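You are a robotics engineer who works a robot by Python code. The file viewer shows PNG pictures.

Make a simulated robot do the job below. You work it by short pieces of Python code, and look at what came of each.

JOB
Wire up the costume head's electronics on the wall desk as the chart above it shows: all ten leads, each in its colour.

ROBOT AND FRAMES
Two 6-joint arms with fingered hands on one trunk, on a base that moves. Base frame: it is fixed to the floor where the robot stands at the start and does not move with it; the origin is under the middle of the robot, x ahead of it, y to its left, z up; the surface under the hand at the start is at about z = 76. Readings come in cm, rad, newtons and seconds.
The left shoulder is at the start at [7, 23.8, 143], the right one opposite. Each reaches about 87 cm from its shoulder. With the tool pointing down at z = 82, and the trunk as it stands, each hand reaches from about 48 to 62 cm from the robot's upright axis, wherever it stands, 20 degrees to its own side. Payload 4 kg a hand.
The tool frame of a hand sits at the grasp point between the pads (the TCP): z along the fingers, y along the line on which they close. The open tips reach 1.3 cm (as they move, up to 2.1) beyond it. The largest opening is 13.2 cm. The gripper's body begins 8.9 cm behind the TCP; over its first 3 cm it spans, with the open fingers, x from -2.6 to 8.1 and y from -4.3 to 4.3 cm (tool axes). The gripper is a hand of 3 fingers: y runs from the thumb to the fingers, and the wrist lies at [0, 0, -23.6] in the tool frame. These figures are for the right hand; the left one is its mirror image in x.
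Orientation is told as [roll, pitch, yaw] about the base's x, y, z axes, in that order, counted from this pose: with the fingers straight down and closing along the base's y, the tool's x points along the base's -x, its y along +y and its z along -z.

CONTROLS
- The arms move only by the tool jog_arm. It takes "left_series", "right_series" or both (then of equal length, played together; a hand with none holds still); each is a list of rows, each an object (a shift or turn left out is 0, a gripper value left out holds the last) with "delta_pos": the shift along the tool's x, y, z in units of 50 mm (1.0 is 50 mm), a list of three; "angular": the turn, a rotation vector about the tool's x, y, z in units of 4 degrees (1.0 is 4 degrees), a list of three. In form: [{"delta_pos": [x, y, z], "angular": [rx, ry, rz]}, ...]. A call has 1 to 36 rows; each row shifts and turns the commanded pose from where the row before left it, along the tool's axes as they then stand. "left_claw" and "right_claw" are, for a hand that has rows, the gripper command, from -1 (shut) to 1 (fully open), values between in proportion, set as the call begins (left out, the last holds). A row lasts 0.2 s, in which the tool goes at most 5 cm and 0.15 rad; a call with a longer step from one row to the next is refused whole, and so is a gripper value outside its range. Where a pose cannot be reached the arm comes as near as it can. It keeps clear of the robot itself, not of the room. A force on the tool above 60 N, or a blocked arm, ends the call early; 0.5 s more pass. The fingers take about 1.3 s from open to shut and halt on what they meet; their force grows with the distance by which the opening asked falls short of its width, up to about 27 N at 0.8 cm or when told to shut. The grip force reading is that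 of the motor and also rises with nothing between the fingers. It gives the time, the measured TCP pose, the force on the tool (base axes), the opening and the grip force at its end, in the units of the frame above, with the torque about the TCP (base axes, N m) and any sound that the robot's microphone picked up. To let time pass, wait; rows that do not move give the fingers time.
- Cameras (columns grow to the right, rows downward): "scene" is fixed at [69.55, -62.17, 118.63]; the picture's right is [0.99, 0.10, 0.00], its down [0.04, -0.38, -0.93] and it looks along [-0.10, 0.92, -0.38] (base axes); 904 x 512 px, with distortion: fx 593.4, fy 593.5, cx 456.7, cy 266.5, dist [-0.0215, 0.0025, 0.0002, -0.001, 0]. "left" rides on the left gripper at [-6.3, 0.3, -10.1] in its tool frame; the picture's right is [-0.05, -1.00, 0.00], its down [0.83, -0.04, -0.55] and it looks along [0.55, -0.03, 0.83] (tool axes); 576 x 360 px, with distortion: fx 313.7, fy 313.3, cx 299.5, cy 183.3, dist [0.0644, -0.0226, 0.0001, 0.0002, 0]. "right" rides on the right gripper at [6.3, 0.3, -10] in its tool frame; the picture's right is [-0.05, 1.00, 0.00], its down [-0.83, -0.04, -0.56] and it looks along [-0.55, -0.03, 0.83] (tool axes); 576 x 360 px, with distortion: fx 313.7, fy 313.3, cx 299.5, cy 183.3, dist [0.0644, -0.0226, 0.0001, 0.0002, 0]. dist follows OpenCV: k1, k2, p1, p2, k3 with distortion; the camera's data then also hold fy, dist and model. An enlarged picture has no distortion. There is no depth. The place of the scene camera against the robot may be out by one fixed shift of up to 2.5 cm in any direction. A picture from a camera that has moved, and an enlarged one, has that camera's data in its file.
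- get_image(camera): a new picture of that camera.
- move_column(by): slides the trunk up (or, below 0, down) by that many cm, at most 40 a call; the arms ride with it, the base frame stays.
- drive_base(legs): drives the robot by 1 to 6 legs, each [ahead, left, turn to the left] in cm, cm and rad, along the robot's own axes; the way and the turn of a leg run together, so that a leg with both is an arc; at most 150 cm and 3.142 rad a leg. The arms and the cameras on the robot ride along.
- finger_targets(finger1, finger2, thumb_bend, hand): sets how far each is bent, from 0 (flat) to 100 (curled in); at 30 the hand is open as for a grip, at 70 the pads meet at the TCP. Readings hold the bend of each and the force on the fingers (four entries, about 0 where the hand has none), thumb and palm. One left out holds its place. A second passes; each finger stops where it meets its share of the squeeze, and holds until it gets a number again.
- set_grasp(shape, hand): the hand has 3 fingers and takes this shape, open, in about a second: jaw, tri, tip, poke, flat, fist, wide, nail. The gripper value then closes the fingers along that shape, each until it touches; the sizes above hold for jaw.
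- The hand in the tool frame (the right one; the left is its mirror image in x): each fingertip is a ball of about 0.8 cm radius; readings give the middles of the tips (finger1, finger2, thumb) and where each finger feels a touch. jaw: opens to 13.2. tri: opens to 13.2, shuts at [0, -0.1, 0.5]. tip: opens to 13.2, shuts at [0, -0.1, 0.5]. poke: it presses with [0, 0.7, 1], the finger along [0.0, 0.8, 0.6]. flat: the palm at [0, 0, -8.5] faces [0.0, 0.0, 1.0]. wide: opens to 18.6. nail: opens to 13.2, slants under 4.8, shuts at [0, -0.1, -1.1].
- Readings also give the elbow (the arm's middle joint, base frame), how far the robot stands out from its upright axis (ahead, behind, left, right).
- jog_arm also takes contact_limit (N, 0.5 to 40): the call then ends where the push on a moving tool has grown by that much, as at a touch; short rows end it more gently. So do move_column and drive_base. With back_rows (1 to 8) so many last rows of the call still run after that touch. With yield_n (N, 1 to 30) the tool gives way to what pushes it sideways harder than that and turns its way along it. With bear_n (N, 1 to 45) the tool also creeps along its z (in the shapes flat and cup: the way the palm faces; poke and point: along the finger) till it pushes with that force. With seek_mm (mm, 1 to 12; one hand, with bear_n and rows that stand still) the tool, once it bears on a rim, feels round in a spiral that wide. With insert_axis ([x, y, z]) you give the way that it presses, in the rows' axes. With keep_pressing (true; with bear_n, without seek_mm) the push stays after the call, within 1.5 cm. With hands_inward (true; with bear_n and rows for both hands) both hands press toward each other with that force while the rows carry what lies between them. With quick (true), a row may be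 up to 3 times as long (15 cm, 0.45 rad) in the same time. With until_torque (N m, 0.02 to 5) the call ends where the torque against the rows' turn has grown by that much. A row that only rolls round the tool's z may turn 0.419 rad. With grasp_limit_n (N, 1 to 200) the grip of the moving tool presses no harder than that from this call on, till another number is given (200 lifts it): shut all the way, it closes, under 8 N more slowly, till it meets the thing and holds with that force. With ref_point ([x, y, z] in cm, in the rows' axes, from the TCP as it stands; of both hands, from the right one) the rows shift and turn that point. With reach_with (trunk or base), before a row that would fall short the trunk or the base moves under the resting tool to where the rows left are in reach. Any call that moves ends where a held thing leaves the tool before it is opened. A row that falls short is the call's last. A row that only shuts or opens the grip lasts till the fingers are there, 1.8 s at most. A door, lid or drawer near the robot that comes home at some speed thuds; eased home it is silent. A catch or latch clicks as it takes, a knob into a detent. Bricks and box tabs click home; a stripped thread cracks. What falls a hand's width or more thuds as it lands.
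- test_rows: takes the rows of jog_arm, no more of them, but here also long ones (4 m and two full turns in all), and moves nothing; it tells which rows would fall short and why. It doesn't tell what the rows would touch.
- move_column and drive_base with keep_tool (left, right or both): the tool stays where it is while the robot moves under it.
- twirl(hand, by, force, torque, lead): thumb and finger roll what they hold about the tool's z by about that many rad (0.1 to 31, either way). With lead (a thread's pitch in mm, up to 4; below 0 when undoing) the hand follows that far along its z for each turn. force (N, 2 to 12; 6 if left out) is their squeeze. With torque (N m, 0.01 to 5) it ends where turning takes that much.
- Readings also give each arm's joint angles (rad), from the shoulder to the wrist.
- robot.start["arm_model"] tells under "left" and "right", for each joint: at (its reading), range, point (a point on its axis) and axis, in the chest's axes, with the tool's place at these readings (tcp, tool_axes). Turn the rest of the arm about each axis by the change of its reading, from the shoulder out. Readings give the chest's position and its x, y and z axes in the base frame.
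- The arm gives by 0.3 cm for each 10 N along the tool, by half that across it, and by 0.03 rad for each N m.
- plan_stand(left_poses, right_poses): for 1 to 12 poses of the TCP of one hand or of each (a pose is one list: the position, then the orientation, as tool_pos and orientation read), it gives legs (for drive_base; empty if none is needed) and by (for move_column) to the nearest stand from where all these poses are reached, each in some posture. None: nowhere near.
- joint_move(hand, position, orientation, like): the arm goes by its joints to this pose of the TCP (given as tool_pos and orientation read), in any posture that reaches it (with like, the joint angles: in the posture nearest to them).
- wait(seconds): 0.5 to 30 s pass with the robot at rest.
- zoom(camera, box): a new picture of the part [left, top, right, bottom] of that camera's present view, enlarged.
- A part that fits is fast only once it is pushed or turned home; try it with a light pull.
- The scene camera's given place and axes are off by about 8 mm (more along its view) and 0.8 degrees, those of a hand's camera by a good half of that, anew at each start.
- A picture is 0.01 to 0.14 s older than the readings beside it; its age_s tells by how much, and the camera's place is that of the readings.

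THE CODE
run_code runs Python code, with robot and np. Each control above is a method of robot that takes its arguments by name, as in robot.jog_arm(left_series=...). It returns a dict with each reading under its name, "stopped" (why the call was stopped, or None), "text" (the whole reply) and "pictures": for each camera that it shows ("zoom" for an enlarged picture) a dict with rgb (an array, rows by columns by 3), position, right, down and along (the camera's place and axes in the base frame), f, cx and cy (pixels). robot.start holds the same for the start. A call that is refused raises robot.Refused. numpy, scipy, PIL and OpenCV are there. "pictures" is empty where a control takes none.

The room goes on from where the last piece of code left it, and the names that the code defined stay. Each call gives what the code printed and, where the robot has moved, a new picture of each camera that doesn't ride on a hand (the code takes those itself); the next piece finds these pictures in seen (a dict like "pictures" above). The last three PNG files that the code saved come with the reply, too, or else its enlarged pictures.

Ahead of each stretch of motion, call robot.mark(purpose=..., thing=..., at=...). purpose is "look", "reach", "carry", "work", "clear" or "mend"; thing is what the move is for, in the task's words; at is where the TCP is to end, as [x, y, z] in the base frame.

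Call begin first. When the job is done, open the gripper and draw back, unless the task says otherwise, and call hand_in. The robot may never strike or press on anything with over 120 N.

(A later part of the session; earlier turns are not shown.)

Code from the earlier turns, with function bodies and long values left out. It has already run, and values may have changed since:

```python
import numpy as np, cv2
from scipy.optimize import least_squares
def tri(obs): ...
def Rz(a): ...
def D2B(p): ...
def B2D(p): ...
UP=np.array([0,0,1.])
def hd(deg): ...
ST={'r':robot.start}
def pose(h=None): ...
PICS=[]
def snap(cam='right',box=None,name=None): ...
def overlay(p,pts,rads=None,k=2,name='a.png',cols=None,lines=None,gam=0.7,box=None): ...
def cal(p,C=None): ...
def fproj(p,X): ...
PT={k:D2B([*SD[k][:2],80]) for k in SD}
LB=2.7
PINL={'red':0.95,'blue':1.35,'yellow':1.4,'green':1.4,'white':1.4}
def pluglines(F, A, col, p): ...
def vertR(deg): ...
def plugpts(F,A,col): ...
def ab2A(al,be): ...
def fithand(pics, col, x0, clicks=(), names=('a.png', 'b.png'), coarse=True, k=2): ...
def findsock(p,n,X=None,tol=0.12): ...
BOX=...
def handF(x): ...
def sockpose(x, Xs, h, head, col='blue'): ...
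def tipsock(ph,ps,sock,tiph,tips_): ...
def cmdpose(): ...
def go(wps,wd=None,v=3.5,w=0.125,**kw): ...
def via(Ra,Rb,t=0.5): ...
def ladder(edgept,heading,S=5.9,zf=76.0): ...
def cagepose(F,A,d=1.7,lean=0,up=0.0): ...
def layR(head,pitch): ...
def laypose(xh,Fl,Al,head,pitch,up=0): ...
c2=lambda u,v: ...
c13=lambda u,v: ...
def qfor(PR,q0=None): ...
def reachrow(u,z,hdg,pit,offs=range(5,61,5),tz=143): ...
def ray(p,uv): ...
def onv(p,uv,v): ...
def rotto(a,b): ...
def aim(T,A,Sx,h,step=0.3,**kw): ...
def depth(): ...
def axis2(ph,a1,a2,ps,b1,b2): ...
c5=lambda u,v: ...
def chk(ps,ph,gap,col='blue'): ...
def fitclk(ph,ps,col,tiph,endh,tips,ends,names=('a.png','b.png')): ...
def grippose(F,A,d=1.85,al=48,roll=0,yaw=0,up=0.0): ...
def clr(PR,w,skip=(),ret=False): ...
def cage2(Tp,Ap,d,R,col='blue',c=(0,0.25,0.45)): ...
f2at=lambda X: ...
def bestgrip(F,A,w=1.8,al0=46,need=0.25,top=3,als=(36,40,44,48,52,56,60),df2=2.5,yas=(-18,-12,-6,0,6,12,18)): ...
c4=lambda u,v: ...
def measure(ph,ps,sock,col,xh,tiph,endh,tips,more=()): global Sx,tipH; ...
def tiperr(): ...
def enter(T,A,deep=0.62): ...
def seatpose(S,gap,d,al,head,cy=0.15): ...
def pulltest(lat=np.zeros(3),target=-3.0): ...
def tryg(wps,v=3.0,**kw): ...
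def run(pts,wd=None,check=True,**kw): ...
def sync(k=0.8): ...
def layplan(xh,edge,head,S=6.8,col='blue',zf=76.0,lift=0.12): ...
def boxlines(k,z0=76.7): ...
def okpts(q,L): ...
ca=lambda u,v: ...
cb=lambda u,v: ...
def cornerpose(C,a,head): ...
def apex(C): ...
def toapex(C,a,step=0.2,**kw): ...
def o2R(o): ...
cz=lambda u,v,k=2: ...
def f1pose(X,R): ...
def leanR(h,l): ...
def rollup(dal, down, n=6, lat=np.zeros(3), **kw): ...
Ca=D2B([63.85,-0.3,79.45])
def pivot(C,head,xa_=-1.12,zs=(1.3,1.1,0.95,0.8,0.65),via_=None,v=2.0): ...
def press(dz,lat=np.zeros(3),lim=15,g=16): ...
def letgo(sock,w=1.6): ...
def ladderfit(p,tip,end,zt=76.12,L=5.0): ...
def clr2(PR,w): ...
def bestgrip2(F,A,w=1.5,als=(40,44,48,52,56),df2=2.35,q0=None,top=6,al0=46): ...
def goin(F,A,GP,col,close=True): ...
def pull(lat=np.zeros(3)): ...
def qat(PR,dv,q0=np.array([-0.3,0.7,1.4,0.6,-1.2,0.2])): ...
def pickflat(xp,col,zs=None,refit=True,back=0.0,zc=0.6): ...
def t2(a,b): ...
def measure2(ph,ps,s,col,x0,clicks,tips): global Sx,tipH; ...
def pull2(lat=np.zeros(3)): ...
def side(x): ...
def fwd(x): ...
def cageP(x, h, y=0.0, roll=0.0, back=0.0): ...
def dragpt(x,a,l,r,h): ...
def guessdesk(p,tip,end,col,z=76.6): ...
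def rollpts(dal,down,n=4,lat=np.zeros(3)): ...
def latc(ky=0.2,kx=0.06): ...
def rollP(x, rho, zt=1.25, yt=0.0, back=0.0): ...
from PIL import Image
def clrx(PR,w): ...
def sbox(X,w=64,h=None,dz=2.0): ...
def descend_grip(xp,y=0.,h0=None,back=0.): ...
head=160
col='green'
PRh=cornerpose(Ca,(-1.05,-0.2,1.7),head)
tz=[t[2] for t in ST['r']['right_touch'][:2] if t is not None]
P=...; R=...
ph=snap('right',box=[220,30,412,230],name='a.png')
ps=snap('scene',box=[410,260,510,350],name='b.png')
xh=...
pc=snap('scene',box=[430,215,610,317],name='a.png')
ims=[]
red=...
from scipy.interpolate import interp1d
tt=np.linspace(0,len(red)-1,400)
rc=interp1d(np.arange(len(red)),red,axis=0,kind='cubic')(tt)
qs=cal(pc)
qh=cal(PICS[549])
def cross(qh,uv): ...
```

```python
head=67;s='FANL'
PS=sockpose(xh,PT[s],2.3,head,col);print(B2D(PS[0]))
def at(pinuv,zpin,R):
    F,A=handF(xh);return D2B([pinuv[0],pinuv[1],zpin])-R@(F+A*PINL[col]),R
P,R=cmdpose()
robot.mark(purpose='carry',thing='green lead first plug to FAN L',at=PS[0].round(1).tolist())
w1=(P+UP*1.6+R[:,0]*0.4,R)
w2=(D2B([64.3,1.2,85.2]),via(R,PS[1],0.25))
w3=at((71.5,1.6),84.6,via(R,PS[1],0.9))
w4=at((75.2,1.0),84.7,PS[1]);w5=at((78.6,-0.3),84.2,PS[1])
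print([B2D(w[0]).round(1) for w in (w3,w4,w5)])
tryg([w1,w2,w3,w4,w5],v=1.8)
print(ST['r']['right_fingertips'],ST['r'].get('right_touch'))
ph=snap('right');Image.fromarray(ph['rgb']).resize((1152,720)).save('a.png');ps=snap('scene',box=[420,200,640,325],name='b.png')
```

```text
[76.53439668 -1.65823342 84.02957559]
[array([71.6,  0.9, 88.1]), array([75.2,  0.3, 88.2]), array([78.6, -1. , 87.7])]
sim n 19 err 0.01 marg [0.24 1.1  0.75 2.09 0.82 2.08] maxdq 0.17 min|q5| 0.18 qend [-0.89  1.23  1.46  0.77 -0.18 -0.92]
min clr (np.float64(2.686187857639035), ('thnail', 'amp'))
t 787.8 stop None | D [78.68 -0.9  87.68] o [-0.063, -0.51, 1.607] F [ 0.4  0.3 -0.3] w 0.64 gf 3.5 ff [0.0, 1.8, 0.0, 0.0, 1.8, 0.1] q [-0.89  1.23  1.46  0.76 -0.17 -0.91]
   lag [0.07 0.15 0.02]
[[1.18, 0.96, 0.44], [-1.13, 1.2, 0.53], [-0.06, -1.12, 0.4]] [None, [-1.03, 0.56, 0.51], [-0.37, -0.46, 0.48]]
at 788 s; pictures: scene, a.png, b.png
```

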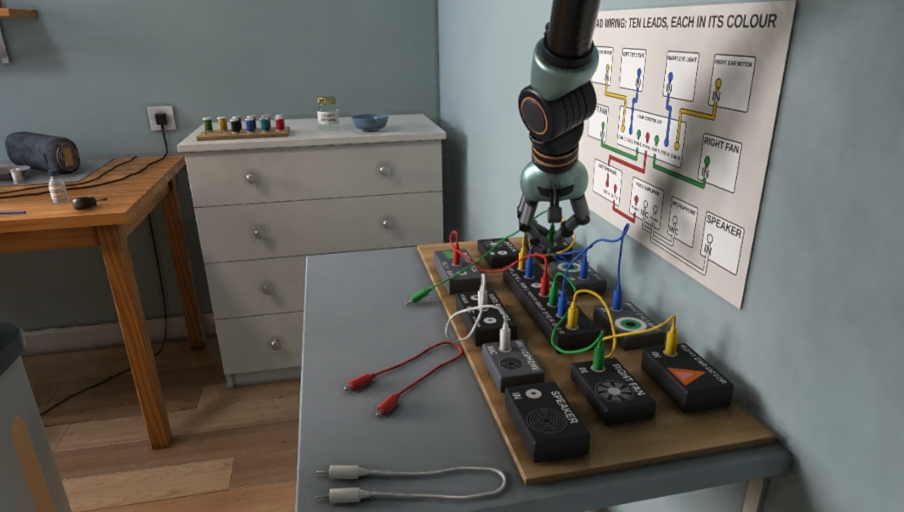

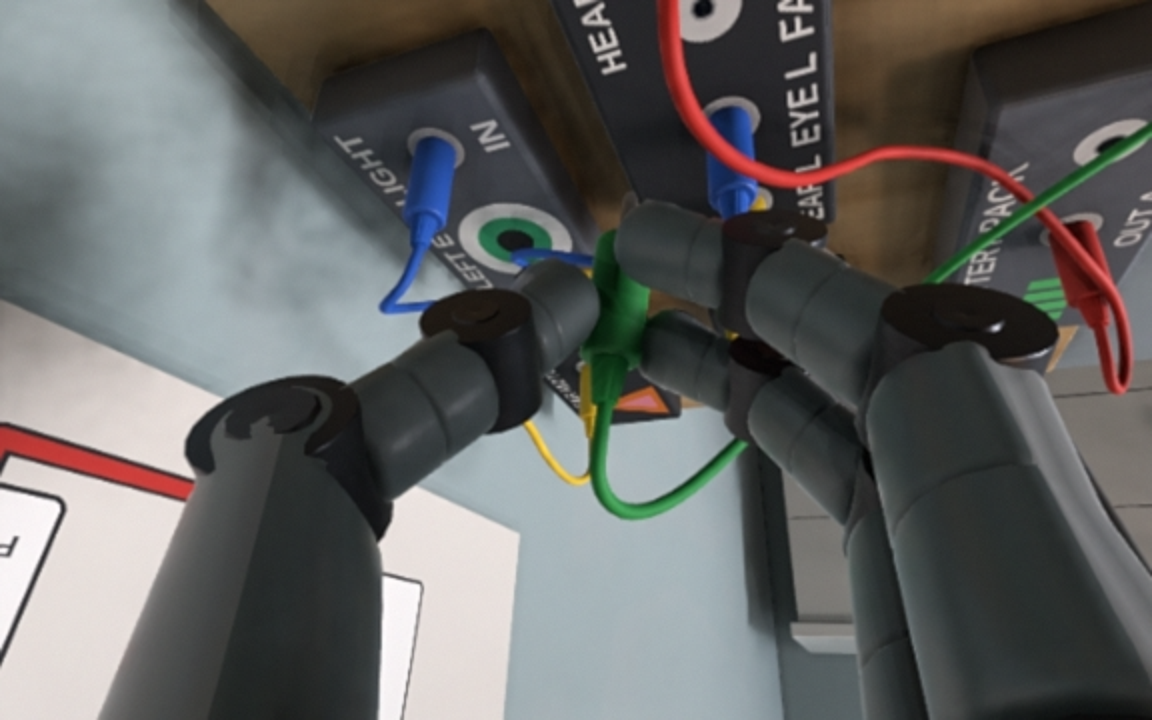

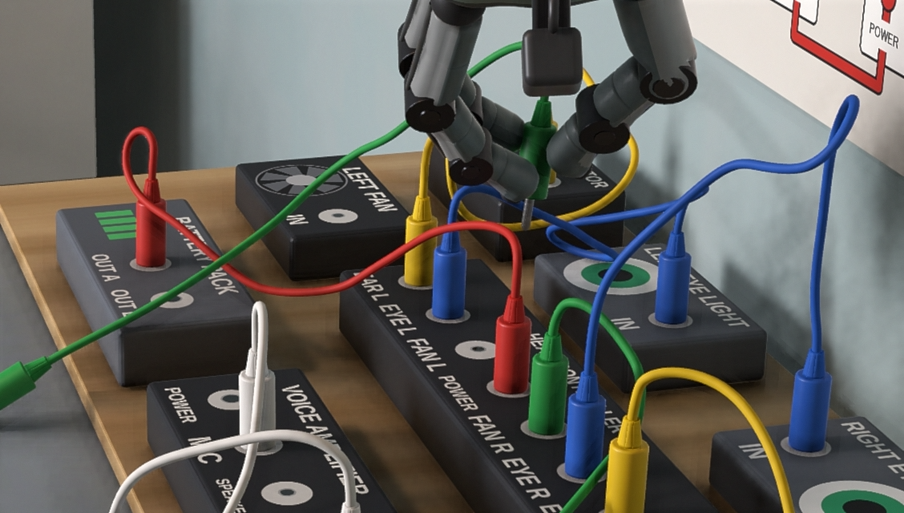

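```python
qs=cal(ps);qh=cal(ph)
red=np.array([(152,205),(180,232),(215,265),(250,286),(290,292),(330,289),(365,275),(400,252),(435,233),(470,226),(497,228),(514,242),(517,275)])
tt=np.linspace(0,len(red)-1,500);rc=interp1d(np.arange(len(red)),red,axis=0,kind='cubic')(tt)
for uv in ((668,5),(672,60),(690,112),(730,158),(790,178),(850,165),(900,153),(960,160),(1020,190)): print(uv,cross(qh,(uv[0]/2,uv[1]/2)))
ph=snap('right',box=[220,30,412,230],name='a.png');ps=snap('scene',box=[505,215,595,275],name='b.png')
```

```text
(668, 5) (np.float64(0.0008478426866558488), array([76.61, -4.3 , 84.57]), array([518., 260.]))
(672, 60) (np.float64(0.0016914207113325206), array([76.71, -3.68, 84.97]), array([515., 243.]))
(690, 112) (np.float64(0.0013716530296499694), array([76.64, -2.72, 85.1 ]), array([504., 231.]))
(730, 158) (np.float64(0.0027613083662111028), array([76.22, -1.09, 84.74]), array([477., 226.]))
(790, 178) (np.float64(0.0015898611090717444), array([75.19,  1.02, 83.69]), array([430., 235.]))
(850, 165) (np.float64(0.0005698497517445813), array([73.63,  4.04, 81.02]), array([365., 275.]))
(900, 153) (np.float64(0.003317698289740823), array([72.22,  4.99, 80.15]), array([323., 290.]))
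(960, 160) (np.float64(0.005389772312808574), array([70.54,  6.25, 79.8 ]), array([273., 291.]))
(1020, 190) (np.float64(0.0030172073998349265), array([68.9 ,  7.66, 80.23]), array([224., 272.]))
at 788 s; pictures: a.png, b.png
```

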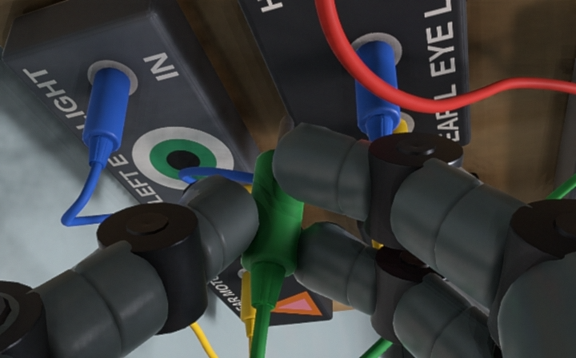

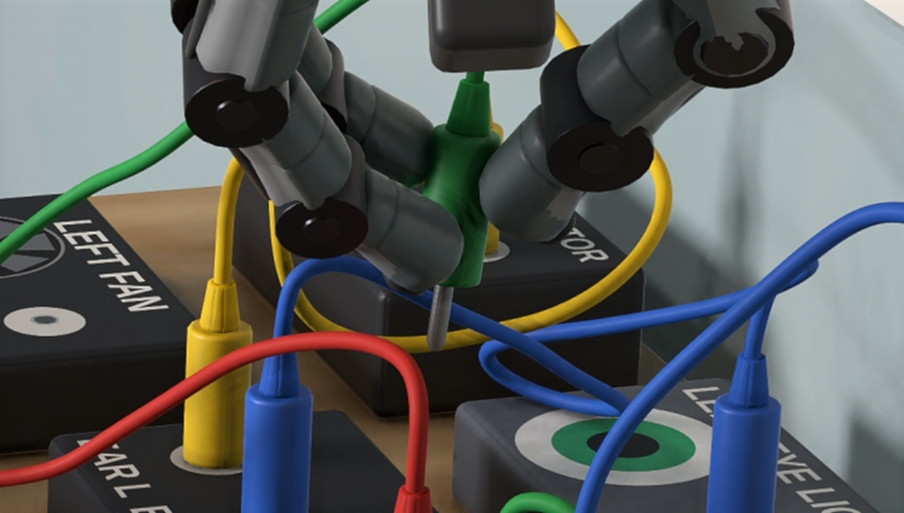

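```python
xh2=fithand([ph,ps],col,xh,clicks=[(1,'tip',(435,348)),(0,'end',(263,308)),(1,'end',(476,83)),(0,'tip',(290,121))])
F,A=handF(xh2);P,R=pose();print(B2D(P+R@(F+A*PINL[col])),B2D(R@A))
for head in (60,67,74):
    PR=sockpose(xh2,PT[s],0.1,head,col);b=BOX.pop('ctl');print(head,qfor(PR),clr(PR,1.0,ret=True));BOX['ctl']=b;print(clr(PR,1.0,ret=True))
```

```text
in hand [-0.66  0.16  1.59 34.39  9.32] score [np.float64(0.24), np.float64(0.28)] click 0.107
   tip s 0.22 dist 2.30 [ 1.72  0.76 -1.33]
   tip s -0.95 dist 1.22 [ 0.06  1.19 -0.28]
   tip s -0.84 dist 1.65 [ 1.07 -1.15 -0.5 ]
[78.63817347  0.28073976 83.88894601] [-0.129455   -0.05122896 -0.99026107]
60 (array([-0.68947795,  0.87326311,  1.37544756,  0.24596579, -0.23060551,
       -0.86693413]), np.float64(0.0010035862331341141), np.float64(0.4624420454502677)) (np.float64(0.04128299299227245), ('th_0', 'PPOWER'))
(np.float64(0.04128299299227245), ('th_0', 'PPOWER'))
67 (array([-0.69183868,  0.89180898,  1.32408009,  0.70006459, -0.13564526,
       -1.39963629]), np.float64(0.005352489017663334), np.float64(0.4600813205534622)) (np.float64(0.42291597786026247), ('th_0', 'PPOWER'))
(np.float64(0.3283039142236248), ('f1nail', 'ctl'))
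74 (array([-0.68056856,  0.90492557,  1.26245794,  1.68619015, -0.13243257,
       -2.47417028]), np.float64(0.006334757056650415), np.float64(0.47135143672336044)) (np.float64(0.38626200212325945), ('f1_0', 'PPOWER'))
(np.float64(0.3283039142236248), ('f1nail', 'ctl'))
at 788 s; pictures: a.png, b.png
```

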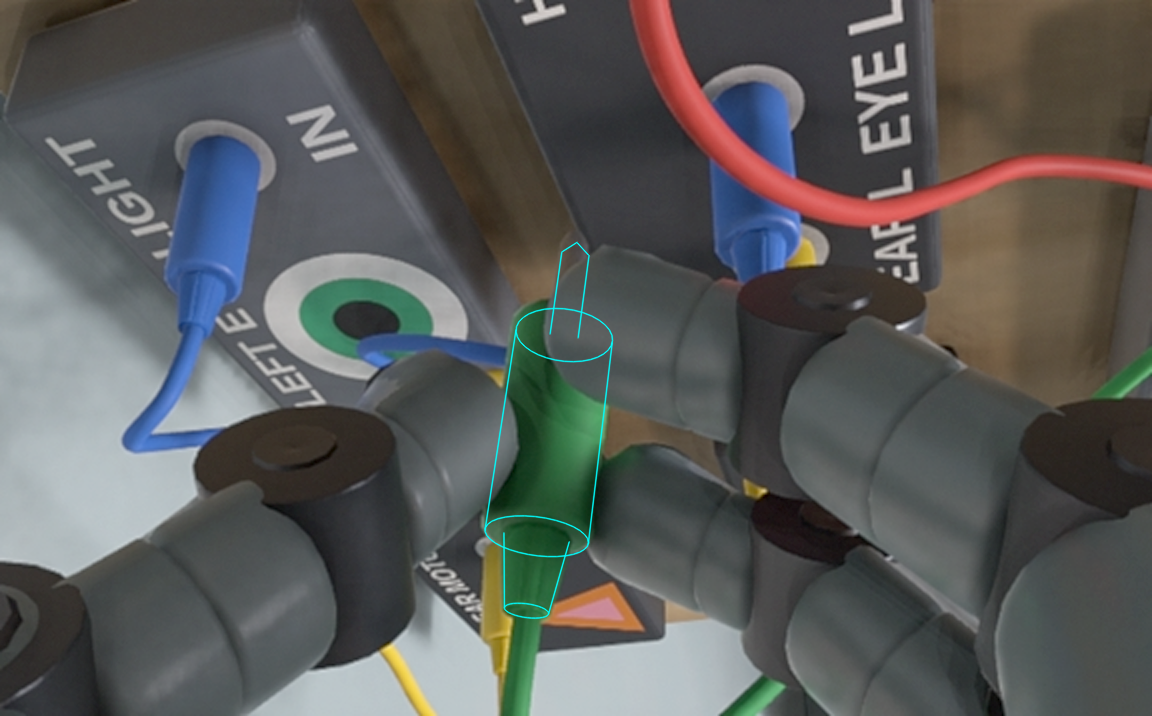

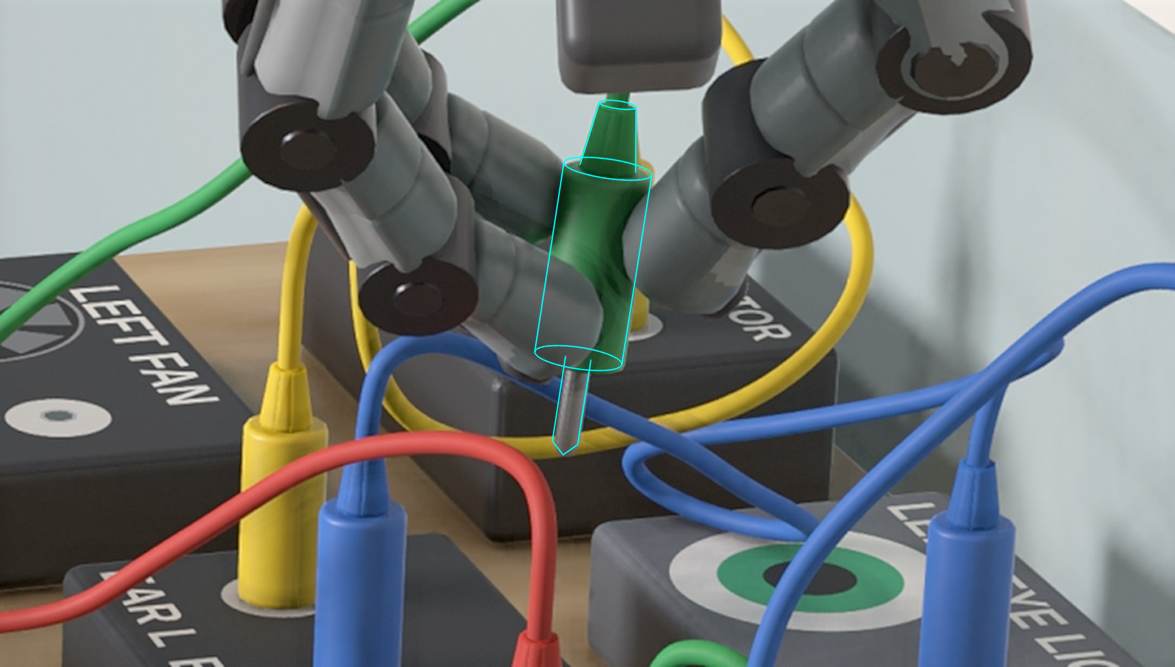

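```python
def fitc(pics,col,x0,clicks,dist=(None,1.24,1.25),wts=(1,0.4),names=('a.png','b.png')):
    qs=[cal(p) for p in pics];P,R=qs[0]['tp'],qs[0]['tR'];tips=pics[0]['tips']
    ppc=[q['f']/np.linalg.norm(P-q['position']) for q in qs]
    def FA(x):A=R@ab2A(x[3],x[4]);return P+R@x[:3]+A*LB/2,A
    def res(y):
        x=y[:5];F,A=FA(x);pp=plugpts(F,A,col);r=[]
        for i,n,uv in clicks: r+=list((fproj(qs[i],pp[n])[0]-uv)/ppc[i]+(y[5:7] if i==1 else 0))
        At=ab2A(x[3],x[4])
        for t,d in zip(tips,dist):
            if d: e=t-x[:3];r.append((np.linalg.norm(e-(e@At)*At)-d)*0.7)
        return np.r_[r,y[5:7]*0.25]
    s_=least_squares(res,np.r_[x0,0,0],x_scale=[1,1,1,30,30,1,1]);x=s_.x[:5];print('in hand',x.round(2),'scene shift',s_.x[5:].round(2),'res',np.abs(s_.fun).max().round(3))
    At=ab2A(x[3],x[4])
    for t in tips:
        d=t-x[:3];a=d@At;n=d-a*At;print('   tip s %.2f dist %.2f'%(a,np.linalg.norm(n)),n.round(2))
    F,A=FA(x)
    for q,n in zip(qs,names):
        if n: overlay(q,[],lines=pluglines(F,A,col,q),name=n,k=2 if q['cam']=='right' else 1.3)
    return x
xh2=fitc([ph,ps],col,xh,[(1,'tip',(435,348)),(0,'end',(263,308)),(1,'end',(476,83)),(0,'tip',(290,121))])
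F,A=handF(xh2);P,R=pose();print(B2D(P+R@(F+A*PINL[col])),B2D(R@A))
for head in (55,60,67,74):
    PR=sockpose(xh2,PT[s],0.1,head,col);b=BOX.pop('ctl');print(head,qfor(PR),clr(PR,1.0,ret=True));BOX['ctl']=b;print(clr(PR,1.0,ret=True))
```

```text
in hand [-0.27  0.18  0.87 29.64  9.03] scene shift [0.01 0.19] res 0.048
   tip s 0.46 dist 1.64 [ 1.22  0.71 -0.83]
   tip s -0.55 dist 1.26 [-0.59  1.11  0.13]
   tip s -0.51 dist 1.30 [ 0.46 -1.22 -0.04]
[78.47202839 -0.15625278 84.30602565] [-0.09960571  0.02513814 -0.99470939]
55 (array([-0.62634696,  0.8767173 ,  1.37608723,  0.4573299 , -0.37343288,
       -1.03890436]), np.float64(0.008802416000731802), np.float64(0.5255730446939934)) (np.float64(0.5279482249588632), ('th_1', 'PPOWER'))
(np.float64(0.057757604936881535), ('f1nail', 'ctl'))
60 (array([-0.63357558,  0.89006485,  1.34962899,  0.60690876, -0.31519024,
       -1.24591708]), np.float64(0.003193458622886505), np.float64(0.5183444159138186)) (np.float64(0.7835336589047184), ('th_1', 'PPOWER'))
(np.float64(0.057757604936881535), ('f1nail', 'ctl'))
67 (array([-0.63511636,  0.90516693,  1.30578397,  0.93613569, -0.25806698,
       -1.6616523 ]), np.float64(0.0010215333987711138), np.float64(0.5168036371993182)) (np.float64(1.0523936887333292), ('f1_0', 'PPOWER'))
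(np.float64(0.057757604936881535), ('f1nail', 'ctl'))
74 (array([-0.62546289,  0.91578673,  1.25377133,  1.37317007, -0.25163295,
       -2.19357861]), np.float64(0.003058163134243621), np.float64(0.5264571079180936)) (np.float64(0.8497696903737053), ('f1_0', 'PPOWER'))
(np.float64(0.057757604936881535), ('f1nail', 'ctl'))
at 788 s; pictures: a.png, b.png
```

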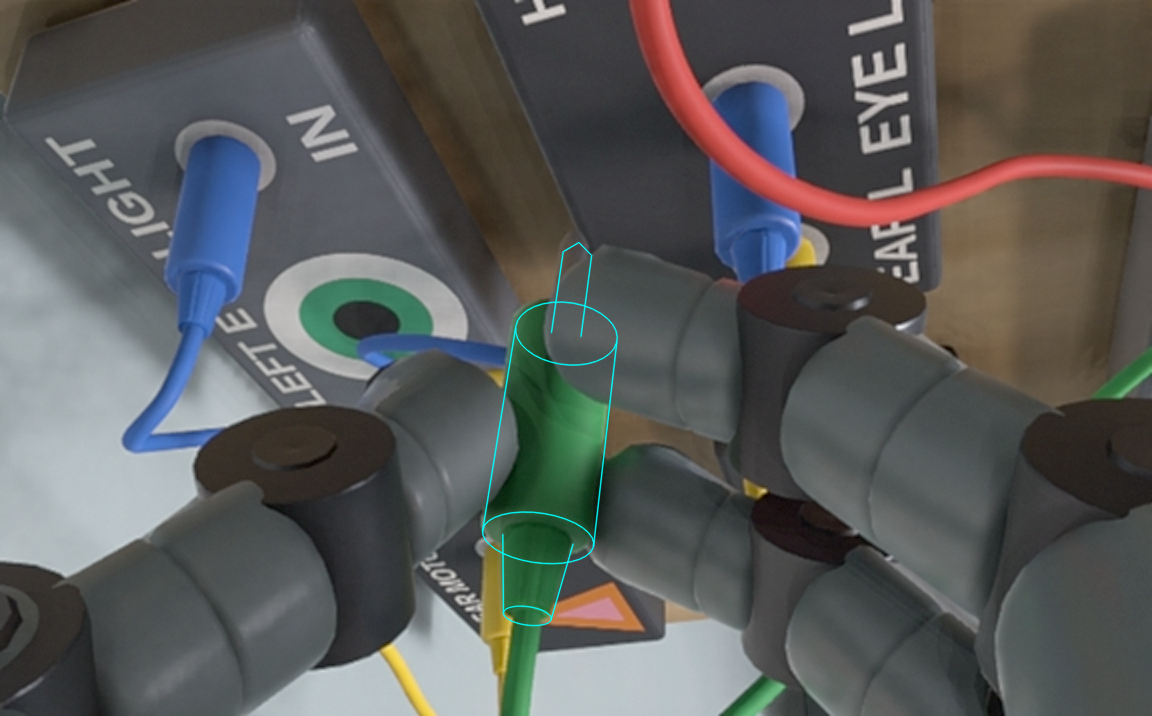

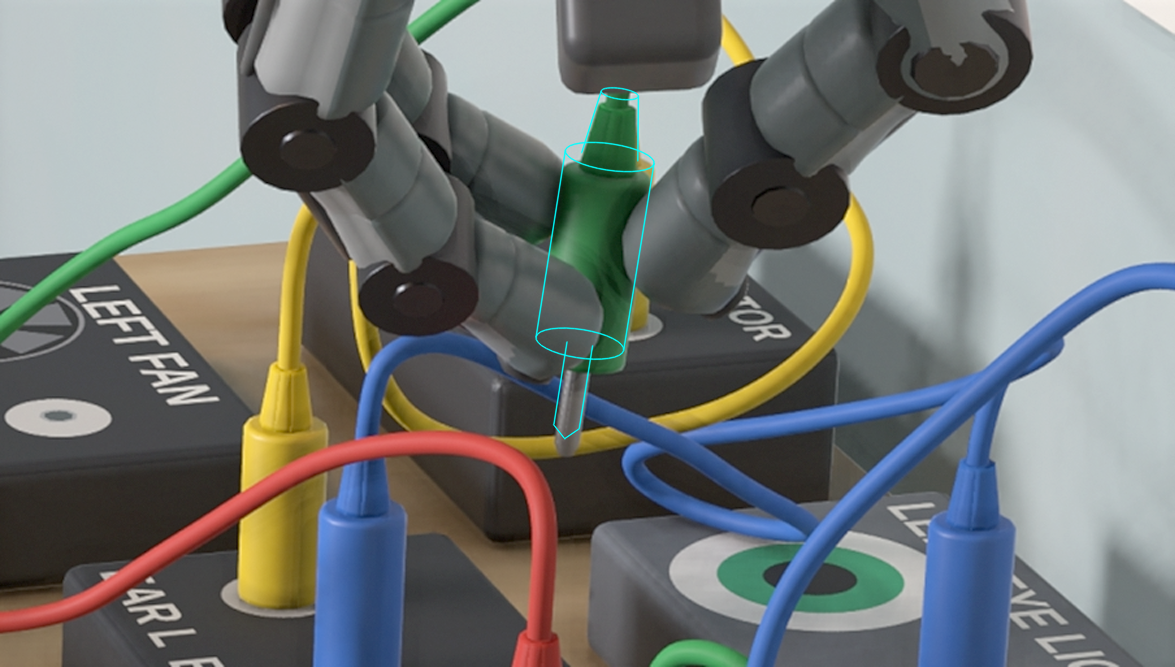

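```python
xh=xh2
P,R=cmdpose();Rk=Rz(np.radians(-4))@R
tryg([at((80.3,-0.5),83.6,R),at((81.0,-0.8),81.6,Rk),at((80.6,-0.85),80.45,Rk),at((78.6,-0.9),80.35,Rk)],v=1.1,contact_limit=3)
print(ST['r']['right_fingertips'],ST['r'].get('right_touch'))
ph=snap('right');Image.fromarray(ph['rgb']).resize((1152,720)).save('a.png');ps=snap('scene',box=[490,225,620,305],name='b.png')
```

```text
sim n 8 err 0.00 marg [0.3  1.36 1.09 1.69 1.72 1.49] maxdq 0.25 min|q5| 0.19 qend [-0.68  1.    1.33  0.91 -0.29 -1.28]
min clr (np.float64(1.0571158151747255), ('f1_1', 'PPOWER'))
t 791.1 stop None | D [78.58 -1.8  83.42] o [-0.057, -0.505, 1.542] F [ 1.  -0.1  0.7] w 0.64 gf 3.5 ff [0.1, 1.8, 0.1, 0.2, 1.9, 0.0] q [-0.69  1.    1.33  0.93 -0.28 -1.3 ]
   lag [-0.18 -0.15 -0.3 ]
[[1.18, 0.96, 0.44], [-1.13, 1.2, 0.53], [-0.06, -1.12, 0.4]] [None, [-1.04, 0.54, 0.52], [-0.34, -0.47, 0.56]]
at 792 s; pictures: scene, a.png, b.png
```

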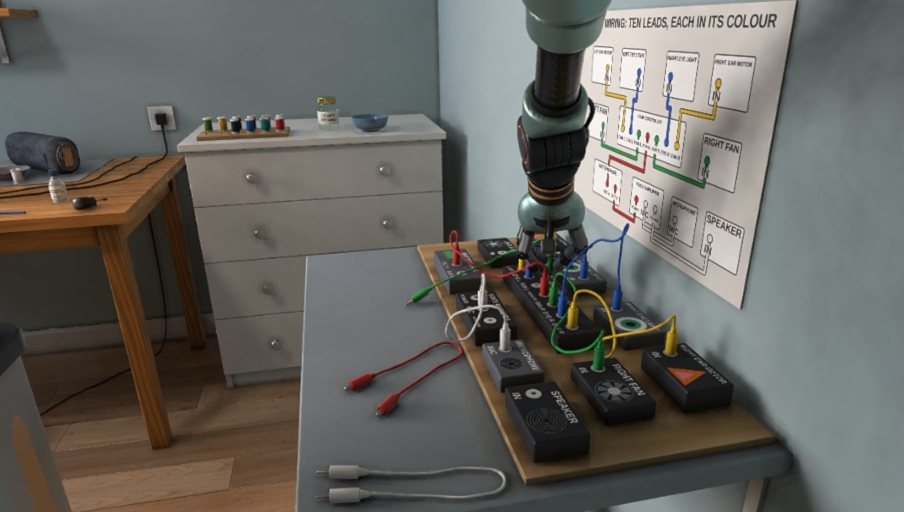

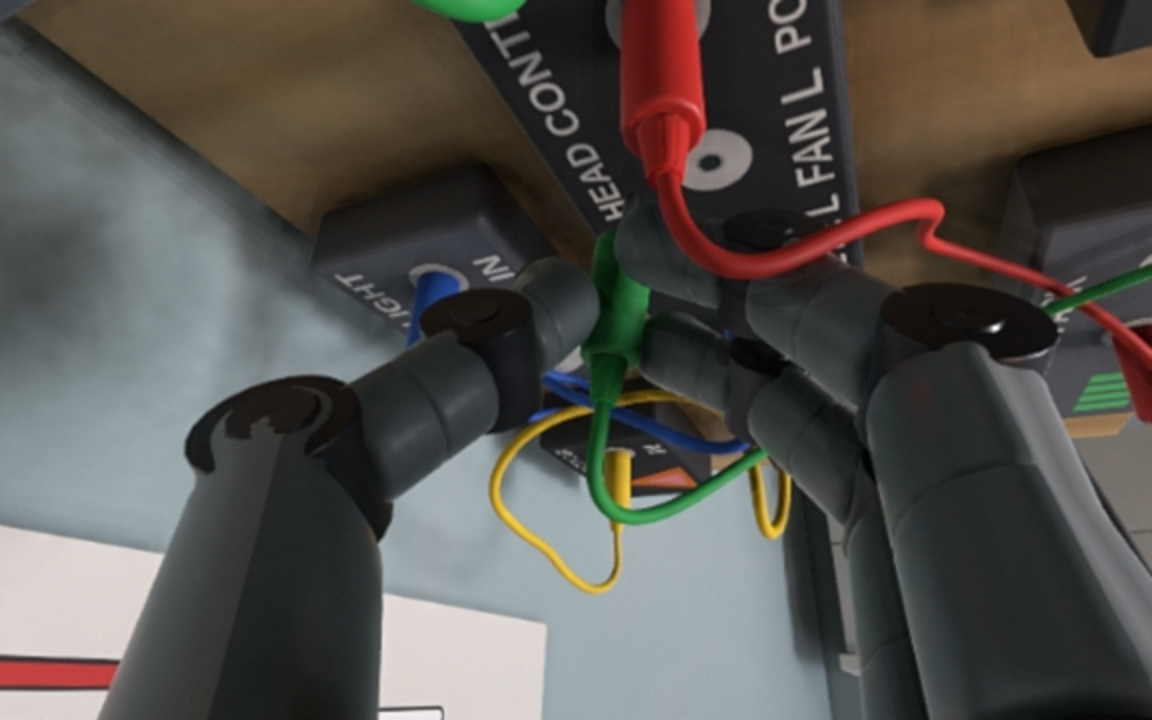

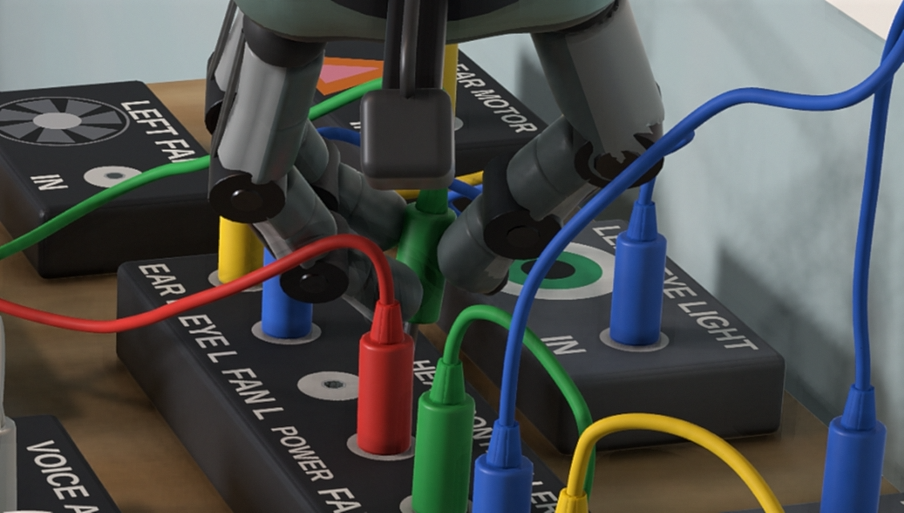

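```python
head=63
PS=sockpose(xh,PT[s],2.35,head,col)
P,R=cmdpose();print(B2D(P),B2D(PS[0]),clr(PS,1.0,ret=True),qfor(PS))
tryg([(0.5*(P+PS[0])+UP*0.1,via(R,PS[1],0.4)),PS],v=0.7,contact_limit=3)
print(ST['r']['right_fingertips'],ST['r'].get('right_touch'))
ph=snap('right',box=[220,30,412,230],name='a.png');sb=sbox(PT[s],84,dz=2.5);ps=snap('scene',box=sb,name='b.png')
```

```text
[78.66259013 -1.7351892  83.55666591] [76.46919008 -1.5751524  84.0195193 ] (np.float64(1.2240891974966857), ('f1_0', 'PPOWER')) (array([-0.72941361,  0.99358263,  1.42556338,  0.60473265, -0.28157388,
       -1.16083949]), np.float64(0.002883859996500105), np.float64(0.4225063942136871))
sim n 5 err 0.01 marg [0.42 1.39 1.09 1.98 1.72 1.73] maxdq 0.09 min|q5| 0.28 qend [-0.73  0.99  1.43  0.61 -0.28 -1.16]
min clr (np.float64(1.2269410790099309), ('f1_0', 'PPOWER'))
t 793.0 stop None | D [76.41 -1.53 84.02] o [-0.178, -0.508, 1.77] F [ 0.1 -0.8  0.7] w 0.64 gf 3.2 ff [0.0, 1.8, 0.1, 0.0, 1.9, 0.0] q [-0.74  1.    1.43  0.6  -0.27 -1.14]
   lag [-0.06  0.05  0.  ]
[[1.18, 0.96, 0.44], [-1.13, 1.2, 0.53], [-0.06, -1.12, 0.4]] [None, [-0.96, 0.63, 0.52], [-0.37, -0.49, 0.44]]
at 793 s; pictures: scene, a.png, b.png
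```

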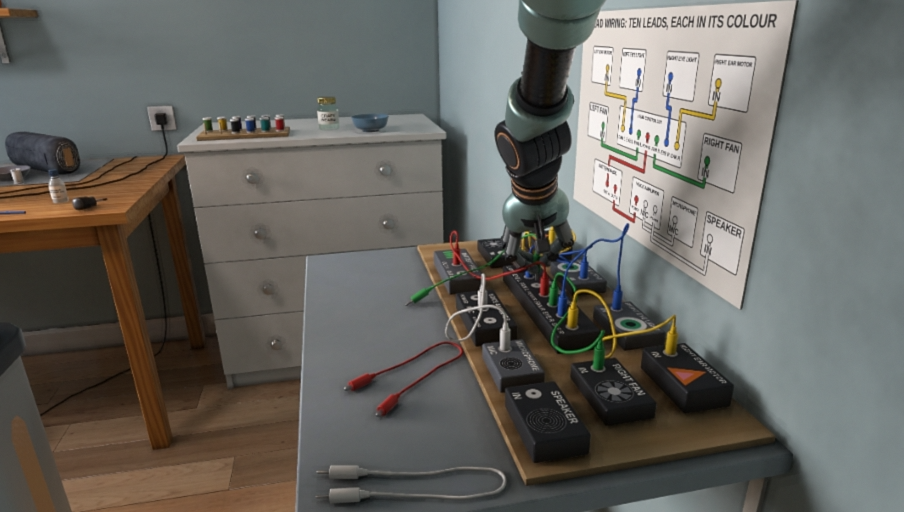

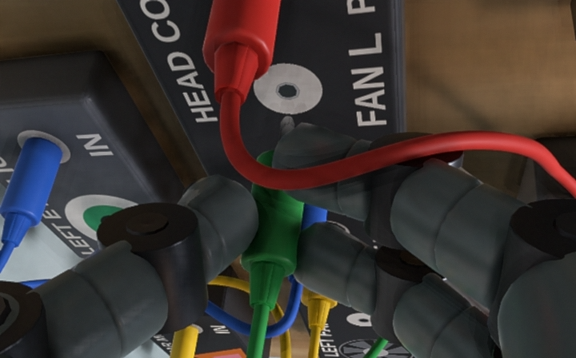

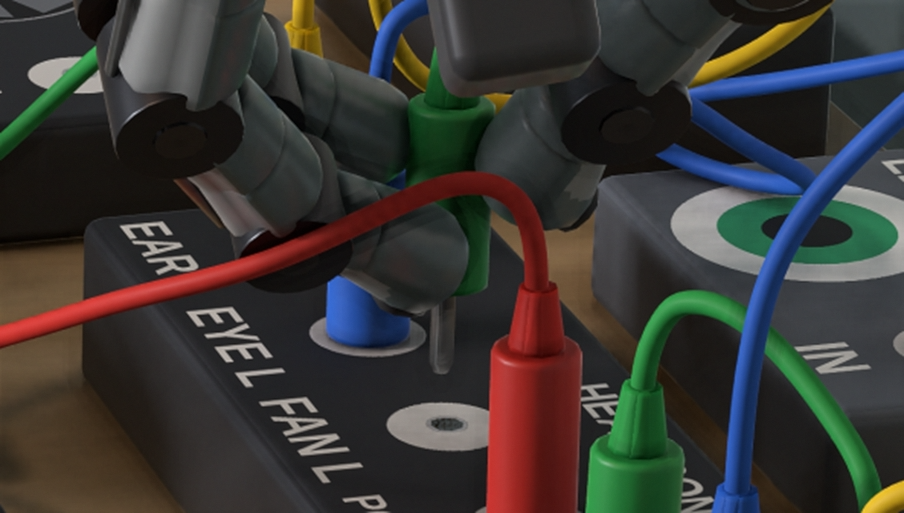

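```python
xh=fitc([ph,ps],col,xh,[(1,'tip',(442,372)),(0,'end',(263,308)),(0,'tip',(287,118))],names=(None,None))
F,A=handF(xh);P,R=pose();Tm=P+R@(F+A*PINL[col]);print('model tip',B2D(Tm).round(2),B2D(R@A).round(3))
fs=findsock(ph,s);print('hand sock',fs and (fs[0],B2D(fs[1])));fs2=findsock(ps,s);print('scene sock',fs2 and (fs2[0],B2D(fs2[1])), B2D(PT[s]))
T,Sx=tipsock(ph,ps,s,(287,118),(442,372));print(B2D(T),B2D(Sx))
g=lambda a:(255*(a/255.)**0.55).astype(np.uint8)
Image.fromarray(g(ph['rgb'][50:200,210:380])).resize((850,750),Image.BICUBIC).save('a.png')
Image.fromarray(g(ps['rgb'][270:470,330:560])).resize((920,800),Image.BICUBIC).save('b.png')
```

```text
in hand [-0.32  0.13  0.93 31.69  8.58] scene shift [-0.03  0.06] res 0.025
   tip s 0.49 dist 1.71 [ 1.24  0.76 -0.9 ]
   tip s -0.60 dist 1.27 [-0.5   1.16  0.1 ]
   tip s -0.50 dist 1.29 [ 0.52 -1.17 -0.11]
model tip [76.53 -0.91 80.6 ] [-0.002 -0.038 -0.999]
hand sock (array([287.45029219,  89.674038  ]), array([76.56416006, -0.91763825, 79.67368391]))
scene sock (array([446.10484768, 426.02036873]), array([76.51572635, -0.97064866, 79.67368391])) [76.52465718 -0.90843981 79.67368391]
tip-socket [-0.03  0.17  0.78] [[287.5, 89.7], [446.1, 426.0]]
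[76.5371146  -0.68494    80.39519593] [76.57157712 -0.85737109 79.61982343]
at 793 s; pictures: a.png, b.png
```

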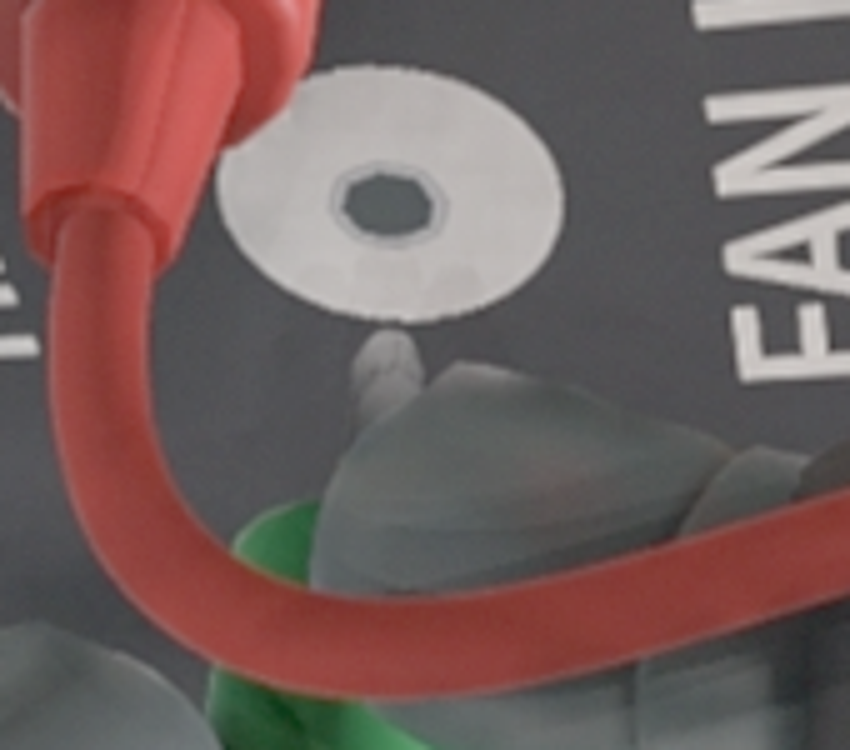

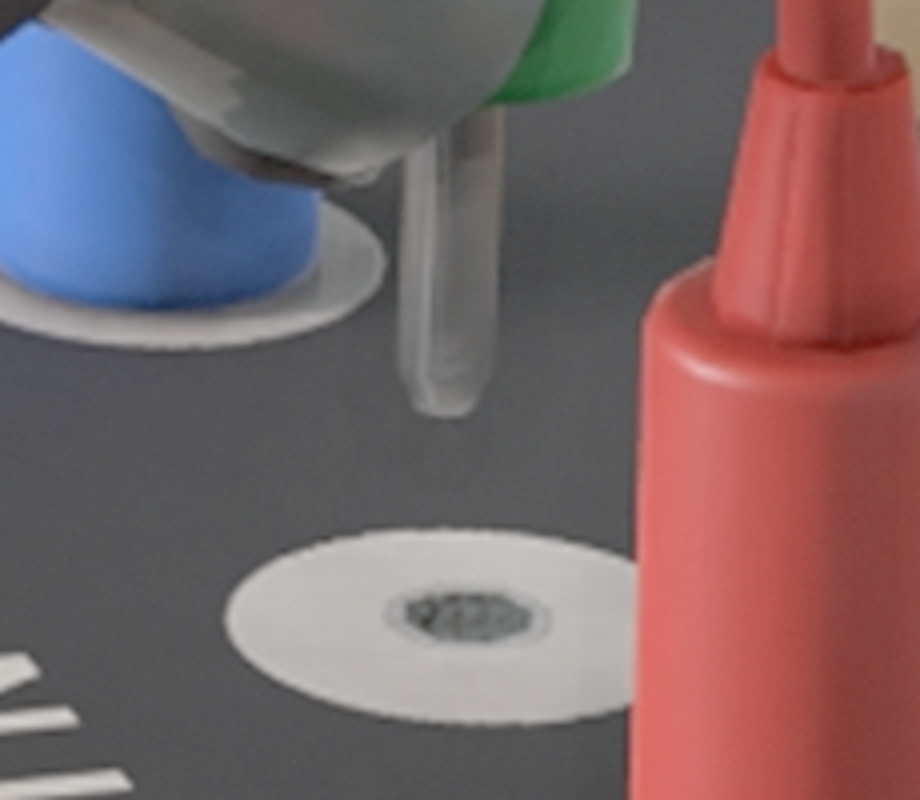

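```python
Sx=fs[1].copy();T=Sx+D2B([-0.04,0.08,0.86]);P,R=pose();tipH=R.T@(T-P)
robot.mark(purpose='work',thing='green plug into FAN L',at=(P-UP*2.3).round(1).tolist())
P,R=cmdpose();e=tiperr();h=e[2];e[2]=0
run([(P-e-UP*z,R) for z in (0.2,0.4)],contact_limit=5);depth()
e=tiperr();P,R=cmdpose();h=e[2];e[2]=0
run([(P-e*0.8-UP*0.08,R)]+[(P-e*0.8-UP*z,R) for z in np.linspace(0.1,h+0.55,6)[1:]],contact_limit=4);d=depth()
ph=snap('right',box=[220,30,412,230]);ps=snap('scene',box=sb);chk(ps,ph,PINL[col]-d,col);print(ST['r']['right_fingertips'],ST['r'].get('right_touch'))
```

```text
t 794.1 stop None | D [76.43 -1.56 83.6 ] o [-0.178, -0.509, 1.765] F [-0.4  0.5  0.4] w 0.64 gf 3.2 ff [0.0, 1.8, 0.0, 0.1, 1.9, 0.0] q [-0.73  0.99  1.42  0.62 -0.27 -1.18]
   lag [-0.05  0.06 -0.02]
   tip rel socket [-0.02  0.05  0.44]
t 795.9 stop None | D [76.39 -1.52 82.92] o [-0.176, -0.509, 1.767] F [ 0.5 -0.2  2.7] w 0.63 gf 4.3 ff [0.0, 2.2, 0.0, 0.0, 2.6, 0.0] q [-0.69  0.94  1.38  0.68 -0.27 -1.28]
   lag [-0.07  0.11  0.3 ]
   tip rel socket [-0.06  0.09 -0.24]
[[1.18, 0.96, 0.44], [-1.13, 1.2, 0.53], [-0.06, -1.12, 0.4]] [None, [-1.02, 0.61, 0.51], [-0.4, -0.54, 0.48]]
at 796 s; pictures: scene, z.png, a.png, b.png
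```

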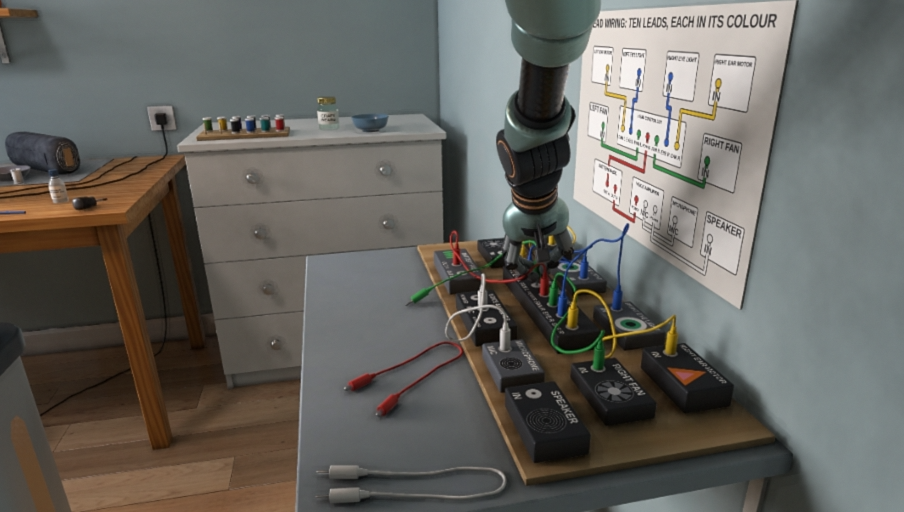

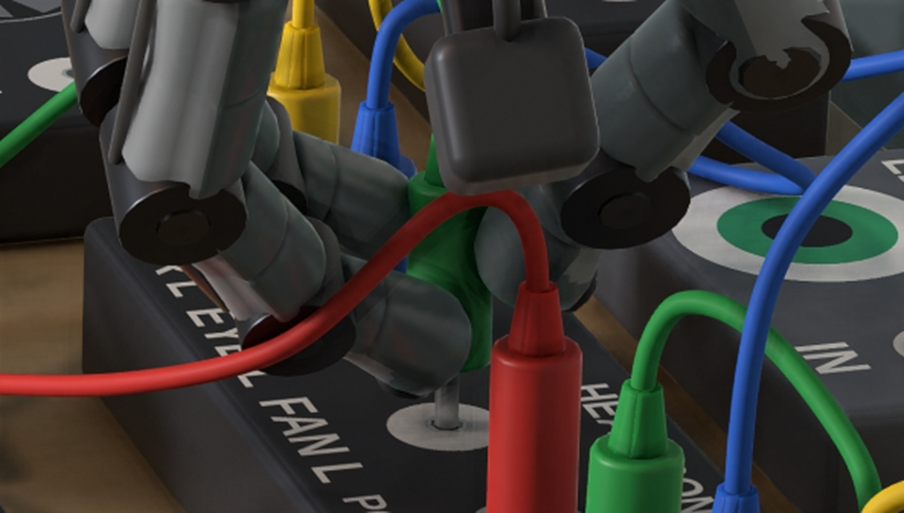

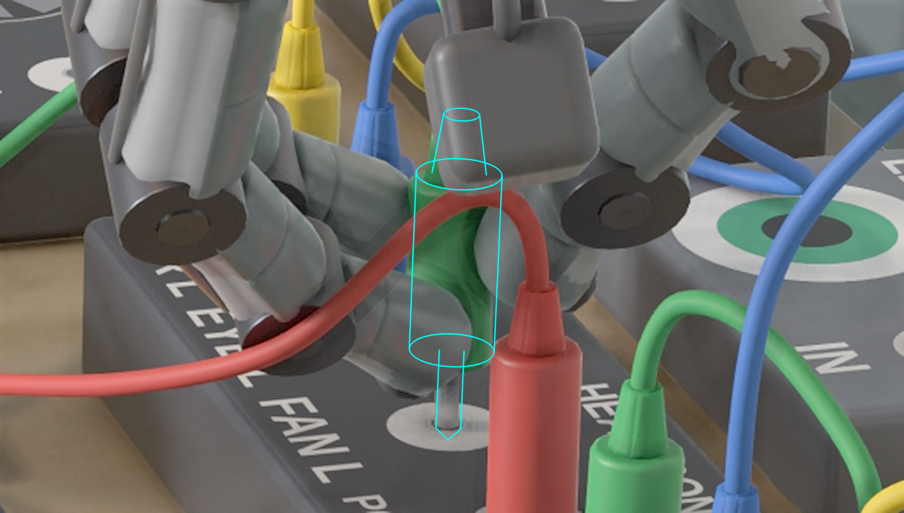

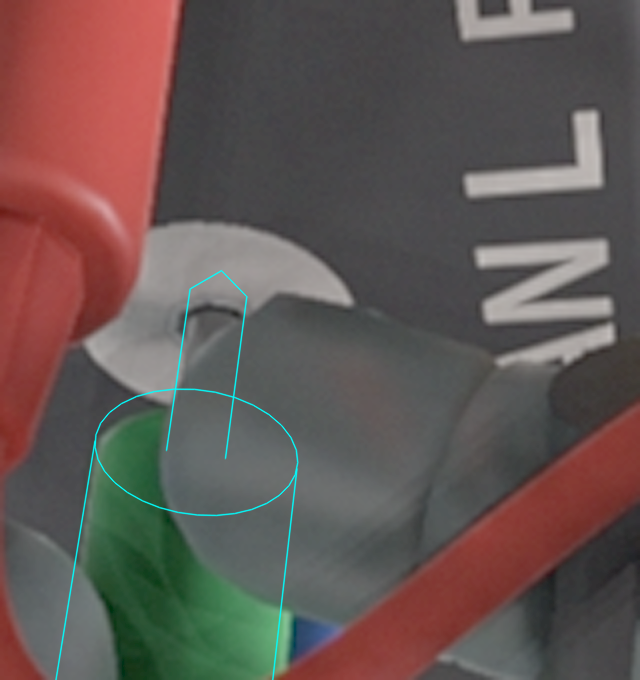

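```python
run(rollpts(9,0.35,n=4,lat=latc(0.08,0)),wd=0,grasp_limit_n=8)
print(ST['r']['right_fingertips'],ST['r'].get('right_touch'));depth()
ph=snap('right',box=[220,30,412,230]);ps=snap('scene',box=sb);chk(ps,ph,0.7,col)
```

```text
t 797.3 stop None | D [76.55 -1.67 82.42] o [-0.121, -0.363, 1.745] F [0.7 0.6 2.1] w 0.57 gf 8.6 ff [0.0, 5.3, 0.0, 0.0, 5.5, 0.0] q [-0.61  0.97  1.34  0.97 -0.47 -1.57]
   lag [ 0.   -0.04  0.01]
[[1.25, 0.49, 0.2], [-1.16, 1.32, 0.53], [-0.08, -0.85, 0.28]] [None, [-0.96, 0.79, 0.49], [-0.37, -0.33, 0.41]]
   tip rel socket [-0.14 -0.54 -0.8 ]
at 797 s; pictures: scene, z.png, a.png, b.png
```

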